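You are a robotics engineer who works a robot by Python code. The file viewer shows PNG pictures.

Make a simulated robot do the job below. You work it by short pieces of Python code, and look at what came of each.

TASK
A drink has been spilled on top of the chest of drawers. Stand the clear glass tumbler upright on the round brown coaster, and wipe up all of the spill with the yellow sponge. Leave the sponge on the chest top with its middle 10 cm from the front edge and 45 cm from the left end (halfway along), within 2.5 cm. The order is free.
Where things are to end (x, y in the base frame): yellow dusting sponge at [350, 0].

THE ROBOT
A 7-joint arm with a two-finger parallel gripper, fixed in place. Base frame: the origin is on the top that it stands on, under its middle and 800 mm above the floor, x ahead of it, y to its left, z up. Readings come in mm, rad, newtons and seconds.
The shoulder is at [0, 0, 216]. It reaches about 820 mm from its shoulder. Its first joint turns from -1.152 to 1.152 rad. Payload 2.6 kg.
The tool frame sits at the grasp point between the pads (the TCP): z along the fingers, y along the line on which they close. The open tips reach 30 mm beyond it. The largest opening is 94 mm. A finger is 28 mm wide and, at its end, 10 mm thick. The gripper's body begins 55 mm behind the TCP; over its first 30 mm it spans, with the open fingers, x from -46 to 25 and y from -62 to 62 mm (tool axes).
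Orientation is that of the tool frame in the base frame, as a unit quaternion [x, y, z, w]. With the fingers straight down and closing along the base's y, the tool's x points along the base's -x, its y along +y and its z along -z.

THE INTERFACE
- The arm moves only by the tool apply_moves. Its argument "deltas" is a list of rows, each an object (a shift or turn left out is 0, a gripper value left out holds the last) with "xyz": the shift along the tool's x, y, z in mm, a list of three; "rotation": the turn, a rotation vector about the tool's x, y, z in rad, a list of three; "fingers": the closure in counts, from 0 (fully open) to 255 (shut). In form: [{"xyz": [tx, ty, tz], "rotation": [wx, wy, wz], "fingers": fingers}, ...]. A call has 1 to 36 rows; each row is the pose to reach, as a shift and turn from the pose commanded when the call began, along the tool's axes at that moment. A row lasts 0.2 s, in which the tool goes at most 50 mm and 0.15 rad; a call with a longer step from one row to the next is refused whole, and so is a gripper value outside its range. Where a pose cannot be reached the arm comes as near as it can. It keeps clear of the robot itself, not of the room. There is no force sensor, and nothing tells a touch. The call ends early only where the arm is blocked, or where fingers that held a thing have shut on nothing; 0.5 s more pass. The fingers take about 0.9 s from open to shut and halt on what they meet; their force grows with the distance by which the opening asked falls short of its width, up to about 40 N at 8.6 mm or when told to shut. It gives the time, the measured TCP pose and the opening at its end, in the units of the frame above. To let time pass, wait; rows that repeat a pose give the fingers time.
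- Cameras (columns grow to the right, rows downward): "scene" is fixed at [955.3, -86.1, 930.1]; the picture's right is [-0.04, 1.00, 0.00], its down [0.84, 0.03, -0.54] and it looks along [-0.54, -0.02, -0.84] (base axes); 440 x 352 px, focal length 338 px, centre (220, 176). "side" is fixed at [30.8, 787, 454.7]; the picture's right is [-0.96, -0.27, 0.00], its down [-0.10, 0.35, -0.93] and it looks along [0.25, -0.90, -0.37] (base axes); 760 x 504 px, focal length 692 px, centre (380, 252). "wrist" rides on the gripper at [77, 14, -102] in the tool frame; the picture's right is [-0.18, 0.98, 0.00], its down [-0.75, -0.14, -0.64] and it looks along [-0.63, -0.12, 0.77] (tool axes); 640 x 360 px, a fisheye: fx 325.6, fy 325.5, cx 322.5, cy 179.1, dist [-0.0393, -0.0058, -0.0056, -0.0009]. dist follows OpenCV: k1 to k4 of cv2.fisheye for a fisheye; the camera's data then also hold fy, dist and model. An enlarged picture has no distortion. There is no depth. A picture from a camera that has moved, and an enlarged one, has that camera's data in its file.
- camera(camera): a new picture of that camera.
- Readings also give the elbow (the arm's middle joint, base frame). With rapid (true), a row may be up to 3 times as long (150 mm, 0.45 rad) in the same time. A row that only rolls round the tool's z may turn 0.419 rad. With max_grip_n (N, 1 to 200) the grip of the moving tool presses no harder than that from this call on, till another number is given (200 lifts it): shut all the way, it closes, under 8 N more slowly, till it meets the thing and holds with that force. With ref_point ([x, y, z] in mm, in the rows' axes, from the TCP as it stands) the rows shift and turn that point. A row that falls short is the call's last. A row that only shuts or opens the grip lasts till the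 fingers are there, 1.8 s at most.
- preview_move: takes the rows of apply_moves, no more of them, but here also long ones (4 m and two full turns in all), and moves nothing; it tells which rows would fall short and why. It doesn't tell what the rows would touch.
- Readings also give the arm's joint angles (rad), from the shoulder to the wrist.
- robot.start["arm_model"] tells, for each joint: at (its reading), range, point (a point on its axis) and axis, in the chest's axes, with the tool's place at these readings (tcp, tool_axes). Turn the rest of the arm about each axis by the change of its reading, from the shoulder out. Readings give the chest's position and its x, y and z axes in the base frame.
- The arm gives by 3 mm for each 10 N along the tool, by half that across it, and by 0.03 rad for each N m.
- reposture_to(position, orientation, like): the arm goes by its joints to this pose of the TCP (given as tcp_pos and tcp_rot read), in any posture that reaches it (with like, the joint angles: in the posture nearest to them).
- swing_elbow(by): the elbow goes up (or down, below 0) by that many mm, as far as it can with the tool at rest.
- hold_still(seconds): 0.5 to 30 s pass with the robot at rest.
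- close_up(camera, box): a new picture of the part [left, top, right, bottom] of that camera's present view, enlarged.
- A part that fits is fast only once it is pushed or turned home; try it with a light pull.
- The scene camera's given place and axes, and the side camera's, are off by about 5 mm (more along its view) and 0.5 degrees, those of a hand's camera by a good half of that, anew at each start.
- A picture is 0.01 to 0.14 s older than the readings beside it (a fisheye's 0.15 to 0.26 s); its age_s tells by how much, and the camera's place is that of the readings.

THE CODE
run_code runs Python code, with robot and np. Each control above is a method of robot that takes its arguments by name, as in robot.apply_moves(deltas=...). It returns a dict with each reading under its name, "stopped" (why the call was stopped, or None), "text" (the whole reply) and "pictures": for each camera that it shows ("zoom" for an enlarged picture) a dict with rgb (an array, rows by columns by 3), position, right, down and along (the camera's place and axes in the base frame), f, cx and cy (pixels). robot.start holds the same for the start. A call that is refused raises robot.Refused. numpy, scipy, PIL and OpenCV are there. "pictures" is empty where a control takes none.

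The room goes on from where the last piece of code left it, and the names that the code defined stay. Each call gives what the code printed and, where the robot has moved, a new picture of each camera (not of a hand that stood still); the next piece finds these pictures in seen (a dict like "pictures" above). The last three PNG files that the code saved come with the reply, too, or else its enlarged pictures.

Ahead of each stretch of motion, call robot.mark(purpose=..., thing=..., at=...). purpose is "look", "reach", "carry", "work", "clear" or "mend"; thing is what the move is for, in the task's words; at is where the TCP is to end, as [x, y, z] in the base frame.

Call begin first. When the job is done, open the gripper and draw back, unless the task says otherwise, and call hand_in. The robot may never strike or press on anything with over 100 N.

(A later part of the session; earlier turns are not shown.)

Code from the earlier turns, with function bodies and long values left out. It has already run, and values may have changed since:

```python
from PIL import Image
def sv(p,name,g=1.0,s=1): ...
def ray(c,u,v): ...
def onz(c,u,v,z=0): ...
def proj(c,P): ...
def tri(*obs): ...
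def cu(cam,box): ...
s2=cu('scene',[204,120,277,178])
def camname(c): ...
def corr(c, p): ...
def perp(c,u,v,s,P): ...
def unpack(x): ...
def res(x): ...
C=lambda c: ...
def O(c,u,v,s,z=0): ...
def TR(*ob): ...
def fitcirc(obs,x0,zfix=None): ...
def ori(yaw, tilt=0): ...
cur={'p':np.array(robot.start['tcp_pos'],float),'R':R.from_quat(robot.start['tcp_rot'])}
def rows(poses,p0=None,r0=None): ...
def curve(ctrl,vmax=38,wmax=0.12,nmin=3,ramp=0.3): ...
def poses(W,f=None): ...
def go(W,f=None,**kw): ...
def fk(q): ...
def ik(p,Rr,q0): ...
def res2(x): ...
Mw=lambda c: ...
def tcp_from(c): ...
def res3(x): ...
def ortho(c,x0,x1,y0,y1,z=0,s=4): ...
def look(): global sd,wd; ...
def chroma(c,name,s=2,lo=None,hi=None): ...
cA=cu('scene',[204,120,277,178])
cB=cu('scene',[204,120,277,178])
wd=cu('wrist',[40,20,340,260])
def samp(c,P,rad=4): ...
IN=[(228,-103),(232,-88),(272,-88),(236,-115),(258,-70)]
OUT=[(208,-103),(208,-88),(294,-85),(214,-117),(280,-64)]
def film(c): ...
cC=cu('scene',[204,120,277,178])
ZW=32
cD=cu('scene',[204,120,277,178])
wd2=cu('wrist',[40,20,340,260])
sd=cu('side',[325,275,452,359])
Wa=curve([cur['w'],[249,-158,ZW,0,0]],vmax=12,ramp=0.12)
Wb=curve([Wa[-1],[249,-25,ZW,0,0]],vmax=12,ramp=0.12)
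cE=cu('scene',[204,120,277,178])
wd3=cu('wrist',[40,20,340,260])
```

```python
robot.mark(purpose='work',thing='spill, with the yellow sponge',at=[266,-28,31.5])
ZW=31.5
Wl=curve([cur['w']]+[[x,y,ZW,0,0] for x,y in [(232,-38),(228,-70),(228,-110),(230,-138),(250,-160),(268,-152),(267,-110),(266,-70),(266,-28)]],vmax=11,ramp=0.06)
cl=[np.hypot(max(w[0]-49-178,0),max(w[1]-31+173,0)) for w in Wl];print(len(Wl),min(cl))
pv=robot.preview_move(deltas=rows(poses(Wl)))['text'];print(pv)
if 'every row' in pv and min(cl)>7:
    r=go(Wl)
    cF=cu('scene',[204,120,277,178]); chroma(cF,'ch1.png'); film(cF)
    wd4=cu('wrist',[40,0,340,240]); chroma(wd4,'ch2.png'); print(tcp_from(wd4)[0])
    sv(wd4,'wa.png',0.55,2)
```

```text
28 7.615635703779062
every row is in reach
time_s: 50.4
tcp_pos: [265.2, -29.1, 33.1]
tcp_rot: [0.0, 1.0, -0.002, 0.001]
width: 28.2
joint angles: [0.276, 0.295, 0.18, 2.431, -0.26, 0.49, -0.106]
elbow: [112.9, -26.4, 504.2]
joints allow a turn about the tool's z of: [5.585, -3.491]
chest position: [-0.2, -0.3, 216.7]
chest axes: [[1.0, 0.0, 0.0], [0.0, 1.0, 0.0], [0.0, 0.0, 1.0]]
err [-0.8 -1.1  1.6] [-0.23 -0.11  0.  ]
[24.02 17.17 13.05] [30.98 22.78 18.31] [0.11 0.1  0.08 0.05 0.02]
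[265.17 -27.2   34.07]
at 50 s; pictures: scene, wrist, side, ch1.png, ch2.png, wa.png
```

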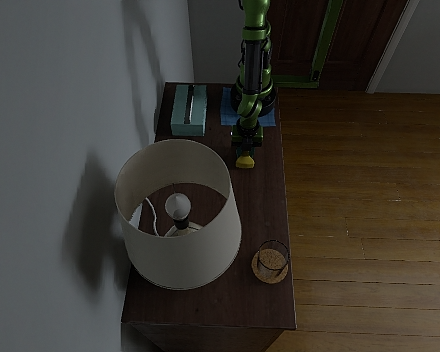

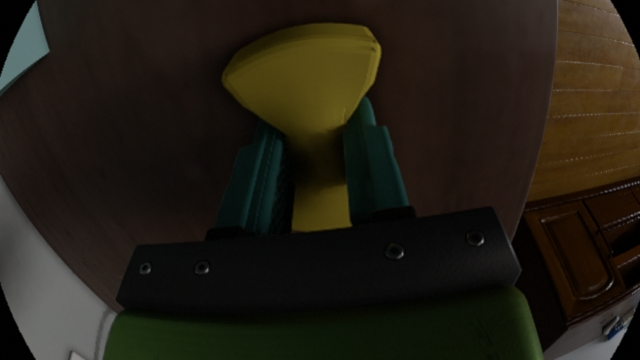

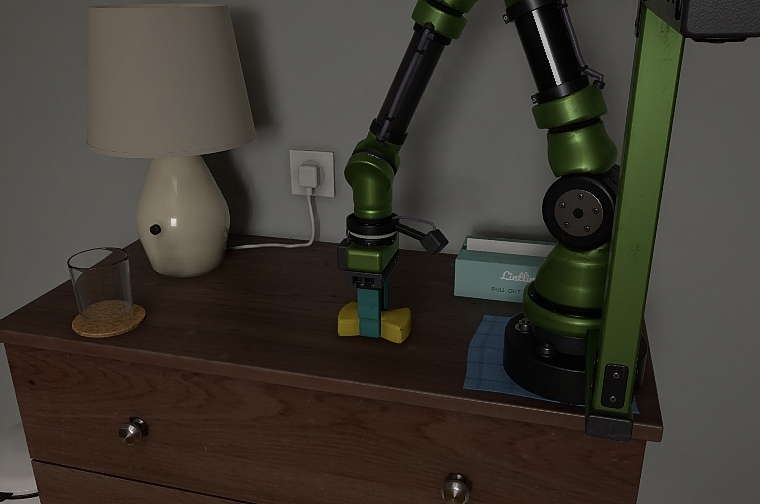

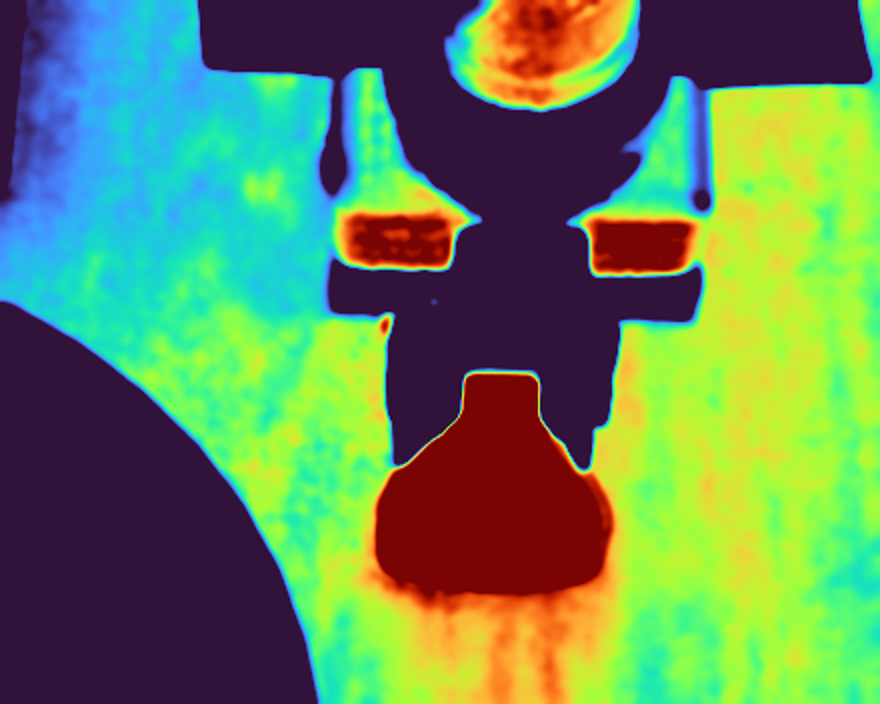

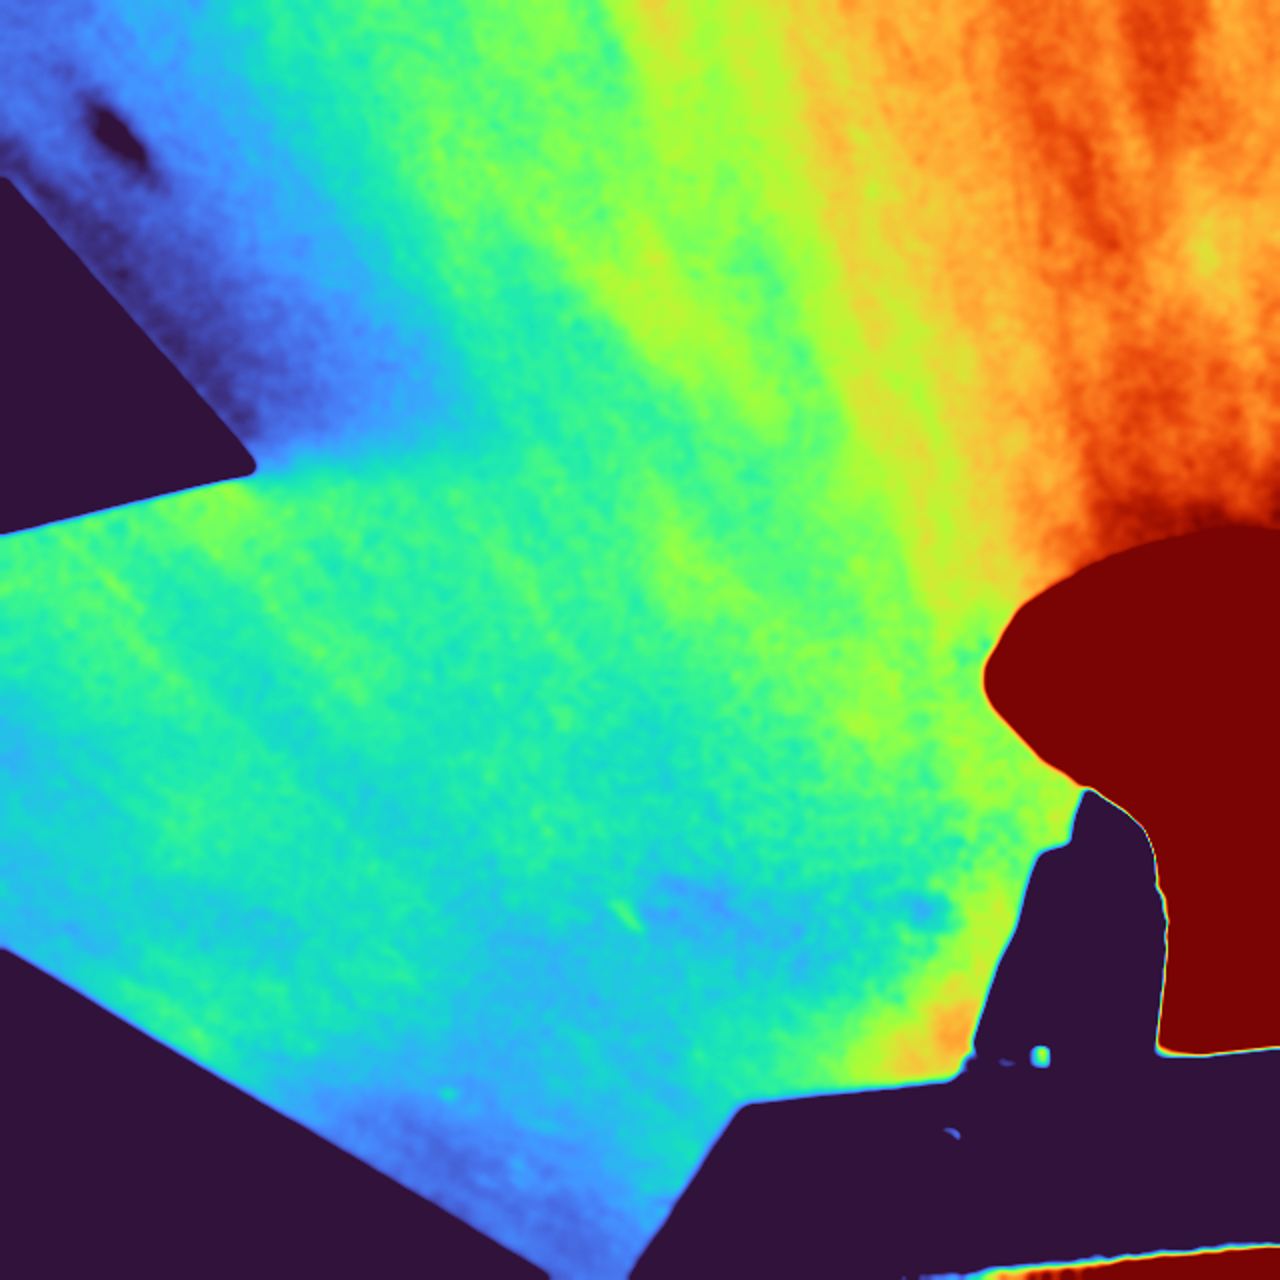

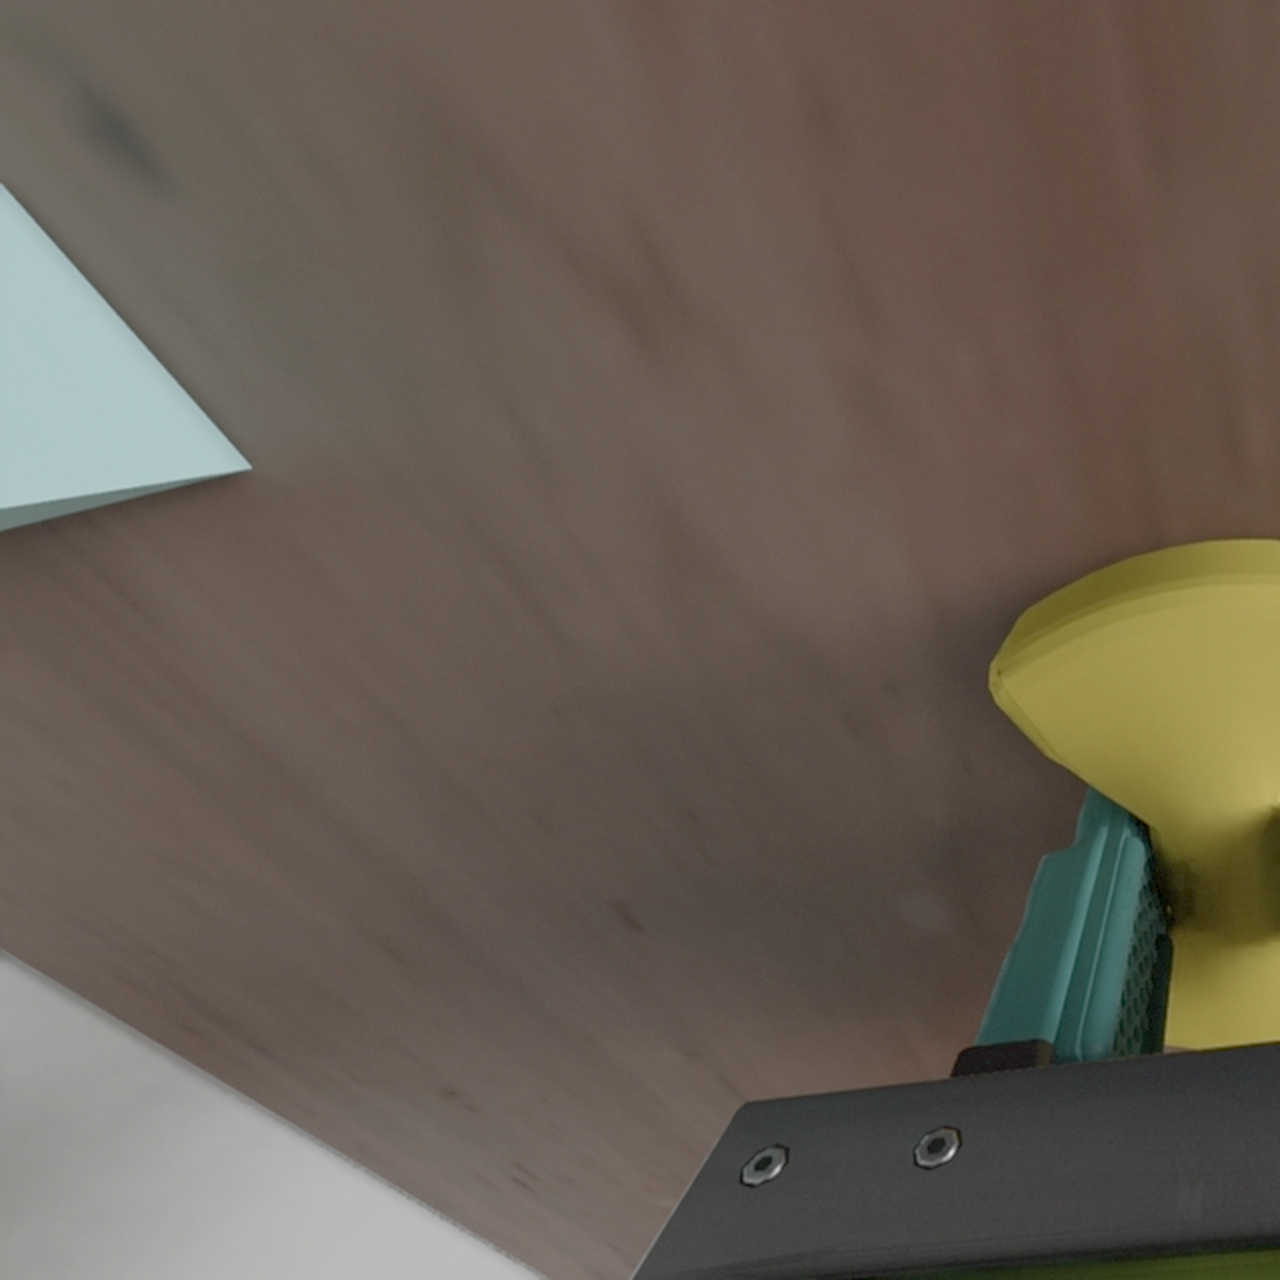

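```python
robot.mark(purpose='carry',thing='yellow sponge',at=[351.5,0,37])
Wp=curve([cur['w'],[266,-28,58,0,0],[308,-14,66,0,0],[351.5,0,60,0,0],[351.5,0,37,0,0]],vmax=24,ramp=0.35)
r=go(Wp)
def avg(cam,box,n=4):
    cs=[cu(cam,box) for _ in range(n)]; d=dict(cs[-1]); d['rgb']=np.mean([c['rgb'].astype(float) for c in cs],0); return d
cG=avg('scene',[204,120,277,178]); chroma(cG,'ch1.png'); film(cG)
sG=avg('side',[320,255,480,361]); chroma(sG,'ch2.png'); sv(sG,'sa.png',0.55,2)
```

```text
time_s: 52.4
tcp_pos: [350.1, -1.3, 39.0]
tcp_rot: [0.001, 1.0, -0.001, 0.002]
width: 28.1
joint angles: [0.162, 0.454, 0.185, 2.126, -0.323, 0.661, -0.037]
elbow: [159.0, -20.0, 484.6]
joints allow a turn about the tool's z of: [5.236, -3.491]
chest position: [-0.2, -0.3, 216.7]
chest axes: [[1.0, 0.0, 0.0], [0.0, 1.0, 0.0], [0.0, 0.0, 1.0]]
err [-1.4 -1.3  2. ] [-0.11 -0.23 -0.11]
[40.21 28.64 22.95] [41.94 30.57 24.95] [ 0.06  0.04  0.11 -0.01  0.01]
at 52 s; pictures: scene, wrist, side, ch1.png, ch2.png, sa.png
```

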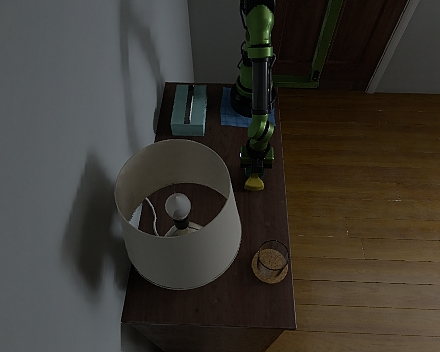

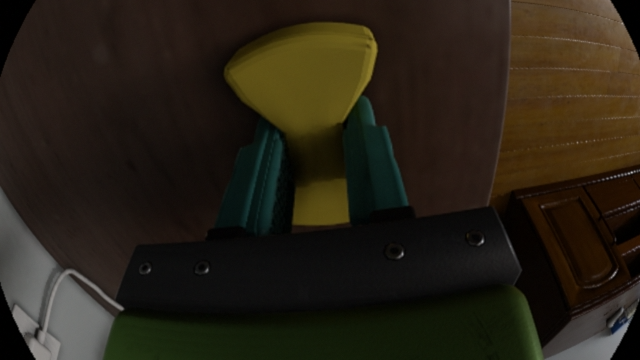

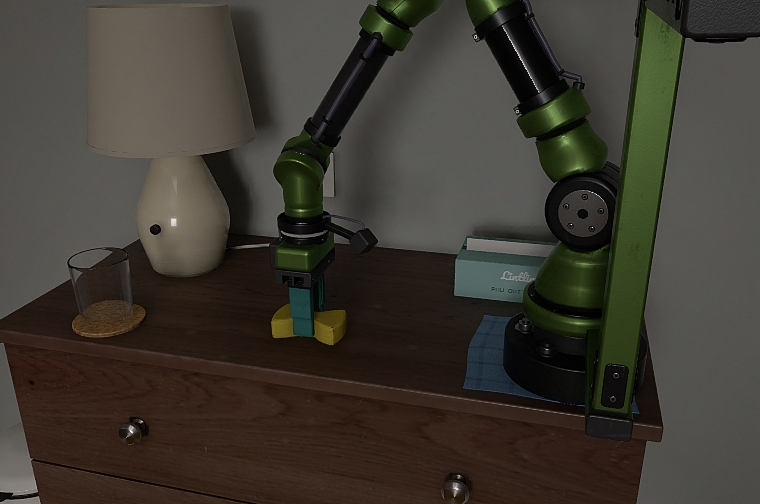

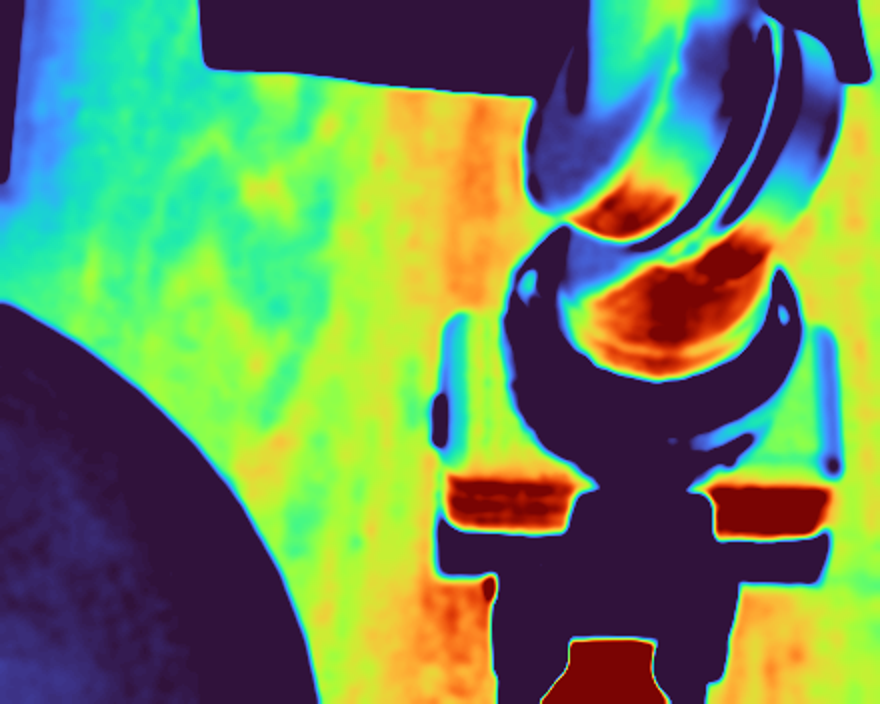

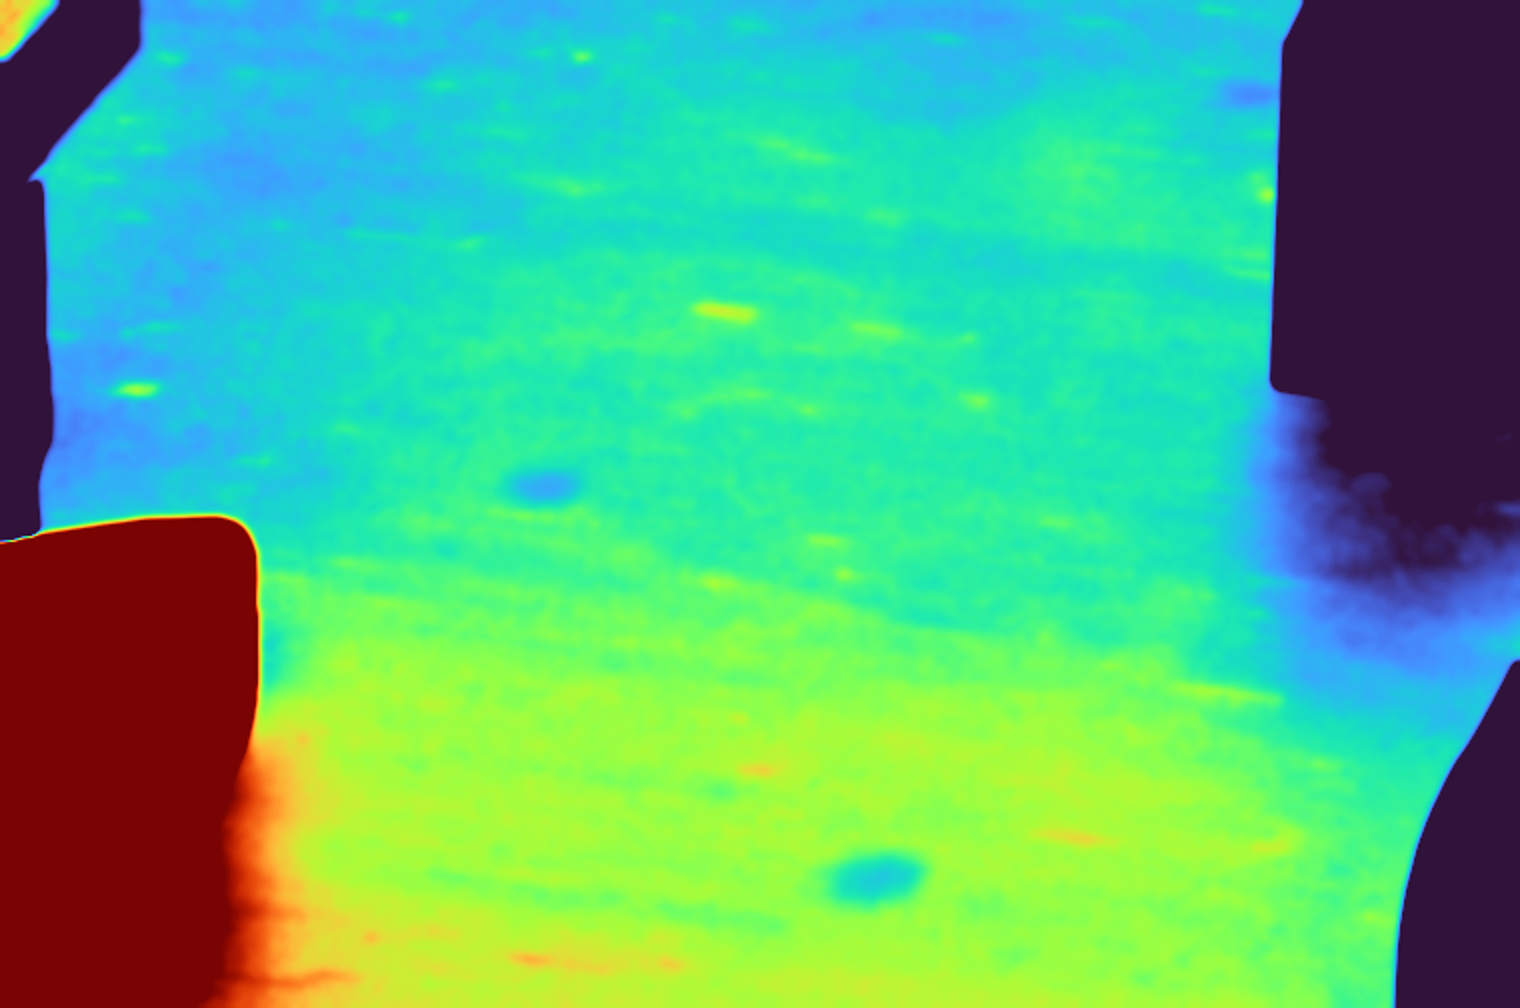

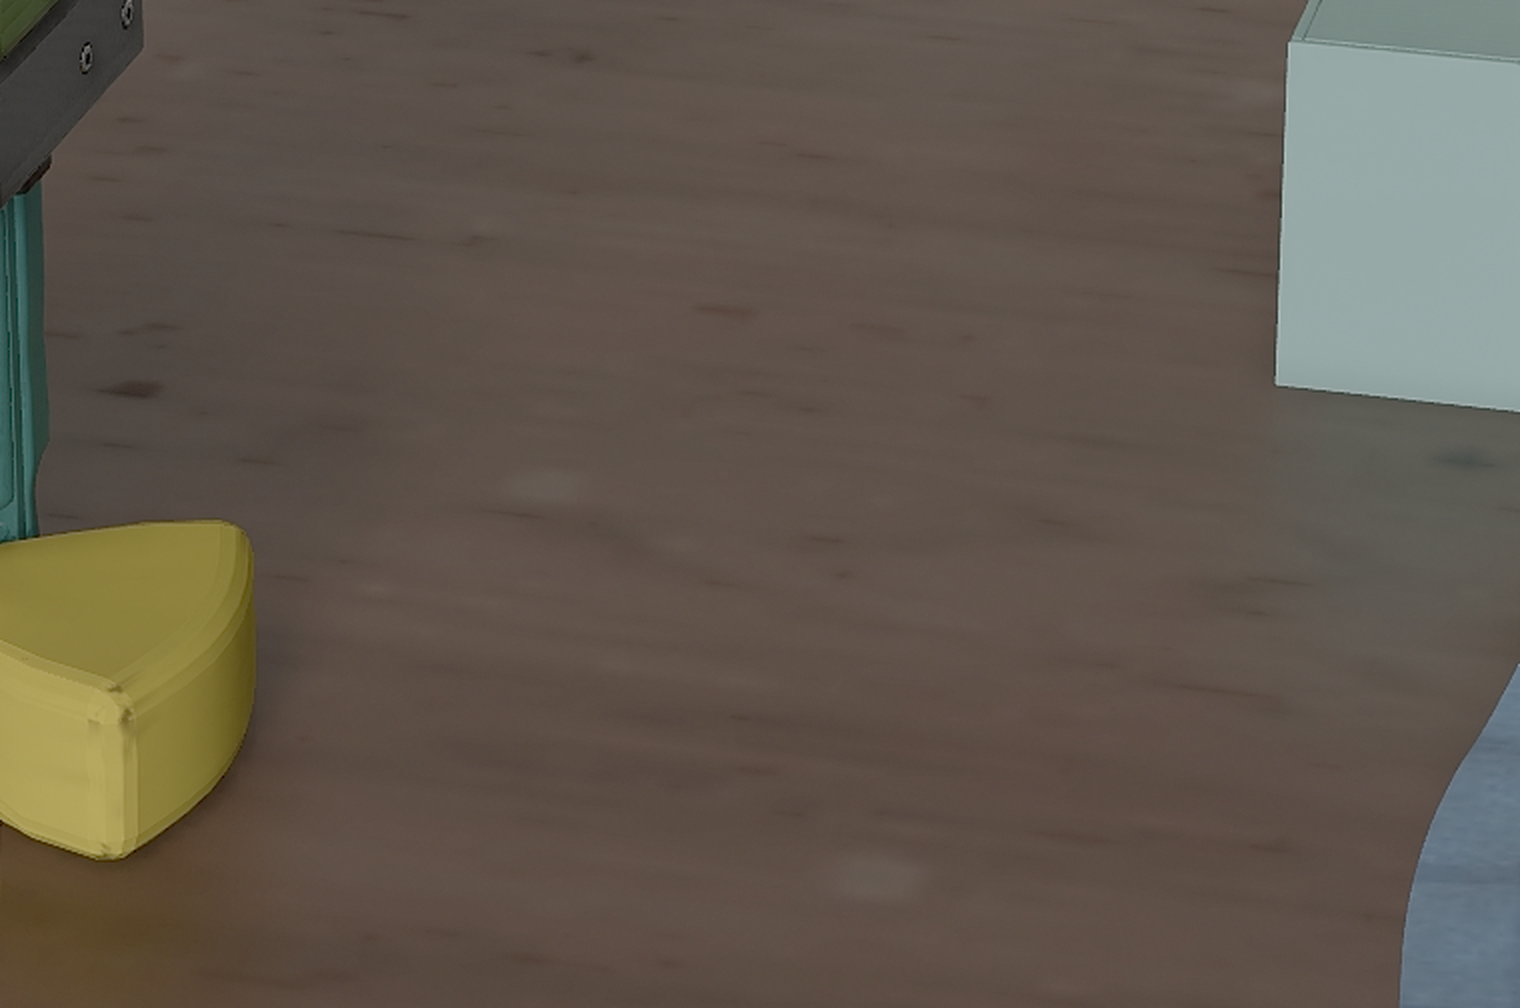

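```python
robot.mark(purpose='clear',thing='yellow sponge',at=[351.5,0,170])
Wu=curve([cur['w'],[351.5,0,170,0,0]],vmax=35,ramp=0.3)
r=go(np.r_[[cur['w']],Wu],0)
wf=avg('wrist',[120,0,420,200],3)
wf8=dict(wf); wf8['rgb']=wf['rgb'].astype(np.uint8)
Image.fromarray(ortho(wf8,170,420,-200,110)).save('o1.png')
sf=cu('side',[40,200,560,400]); sv(sf,'sa.png',0.6,2)
cf=cu('scene',[140,80,340,300]); sv(cf,'ca.png',0.6,3)
```

```text
time_s: 54.8
tcp_pos: [350.6, -0.9, 168.8]
tcp_rot: [0.001, 1.0, -0.001, 0.002]
width: 94.0
joint angles: [0.202, 0.161, 0.218, 2.0, -0.358, 1.15, -0.274]
elbow: [76.6, -6.1, 515.2]
joints allow a turn about the tool's z of: [3.316, -2.793]
chest position: [-0.2, -0.3, 216.7]
chest axes: [[1.0, 0.0, 0.0], [0.0, 1.0, 0.0], [0.0, 0.0, 1.0]]
err [-0.9 -0.9 -1.2] [-0.11 -0.23 -0.11]
at 55 s; pictures: scene, wrist, side, o1.png, sa.png, ca.png
```

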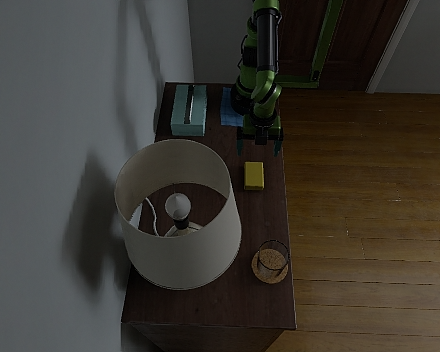

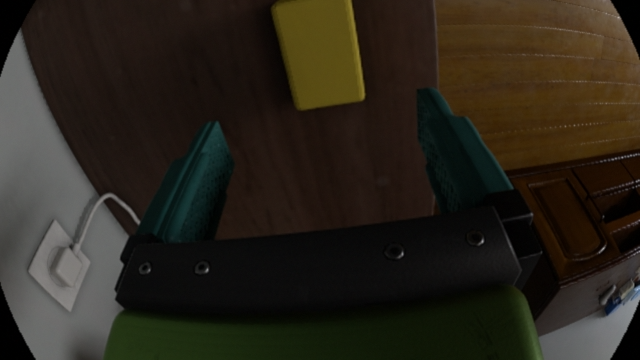

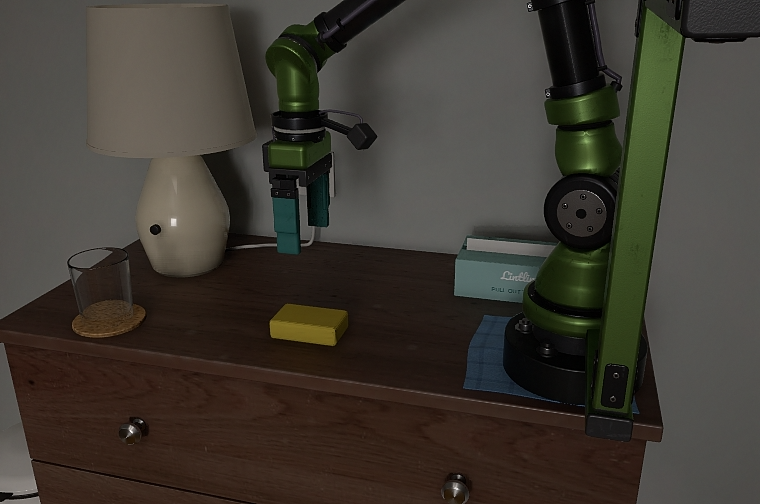

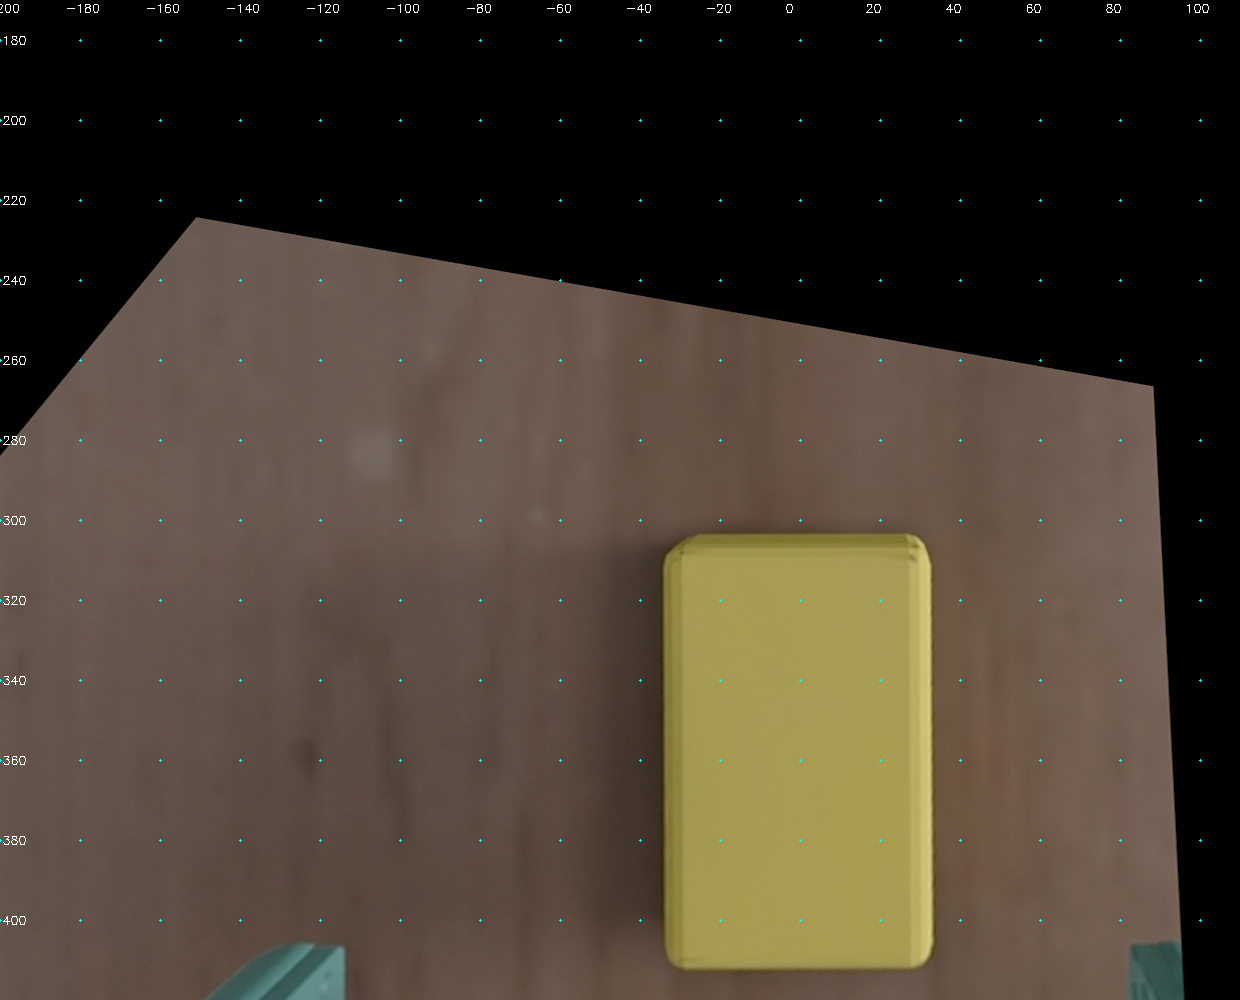

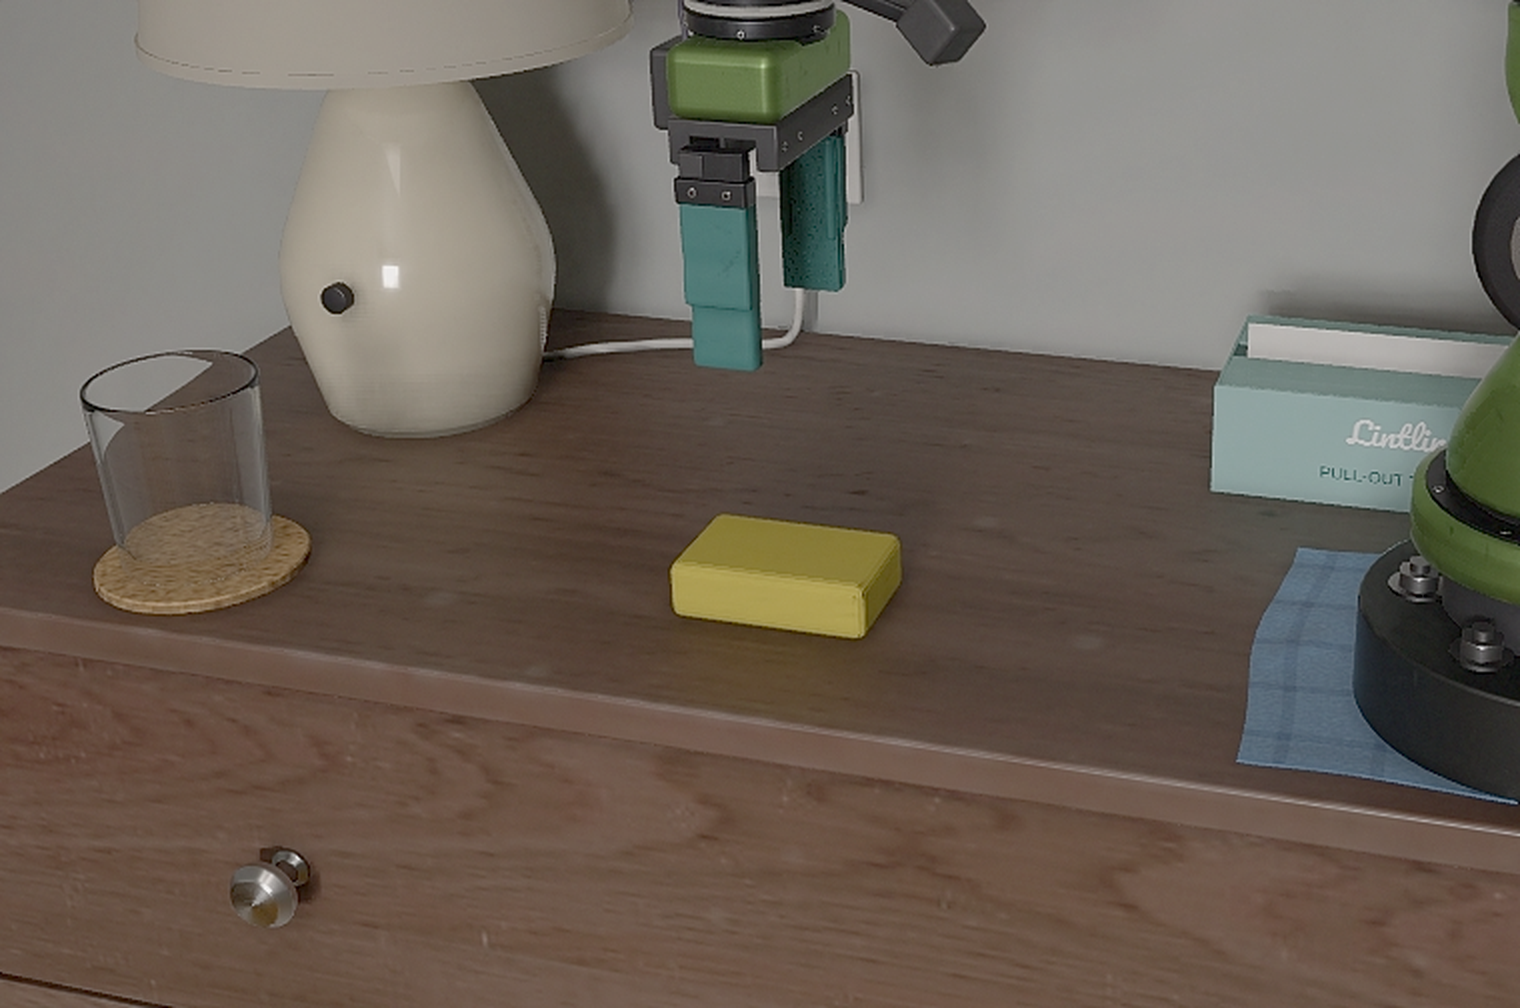

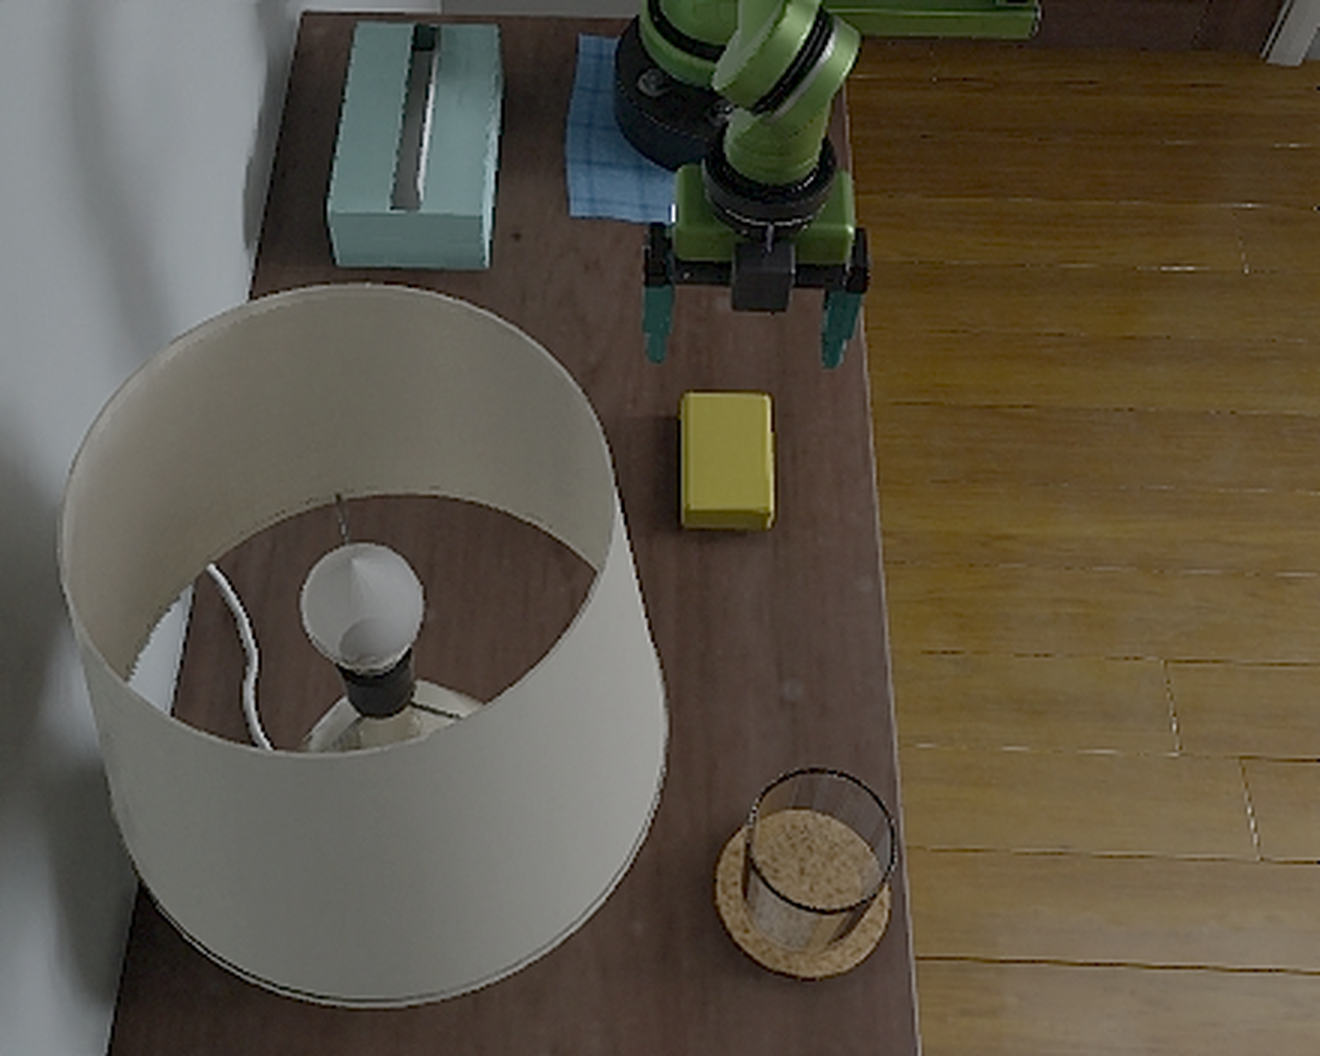

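Request:
hand_in()

```text
Handed in.
```

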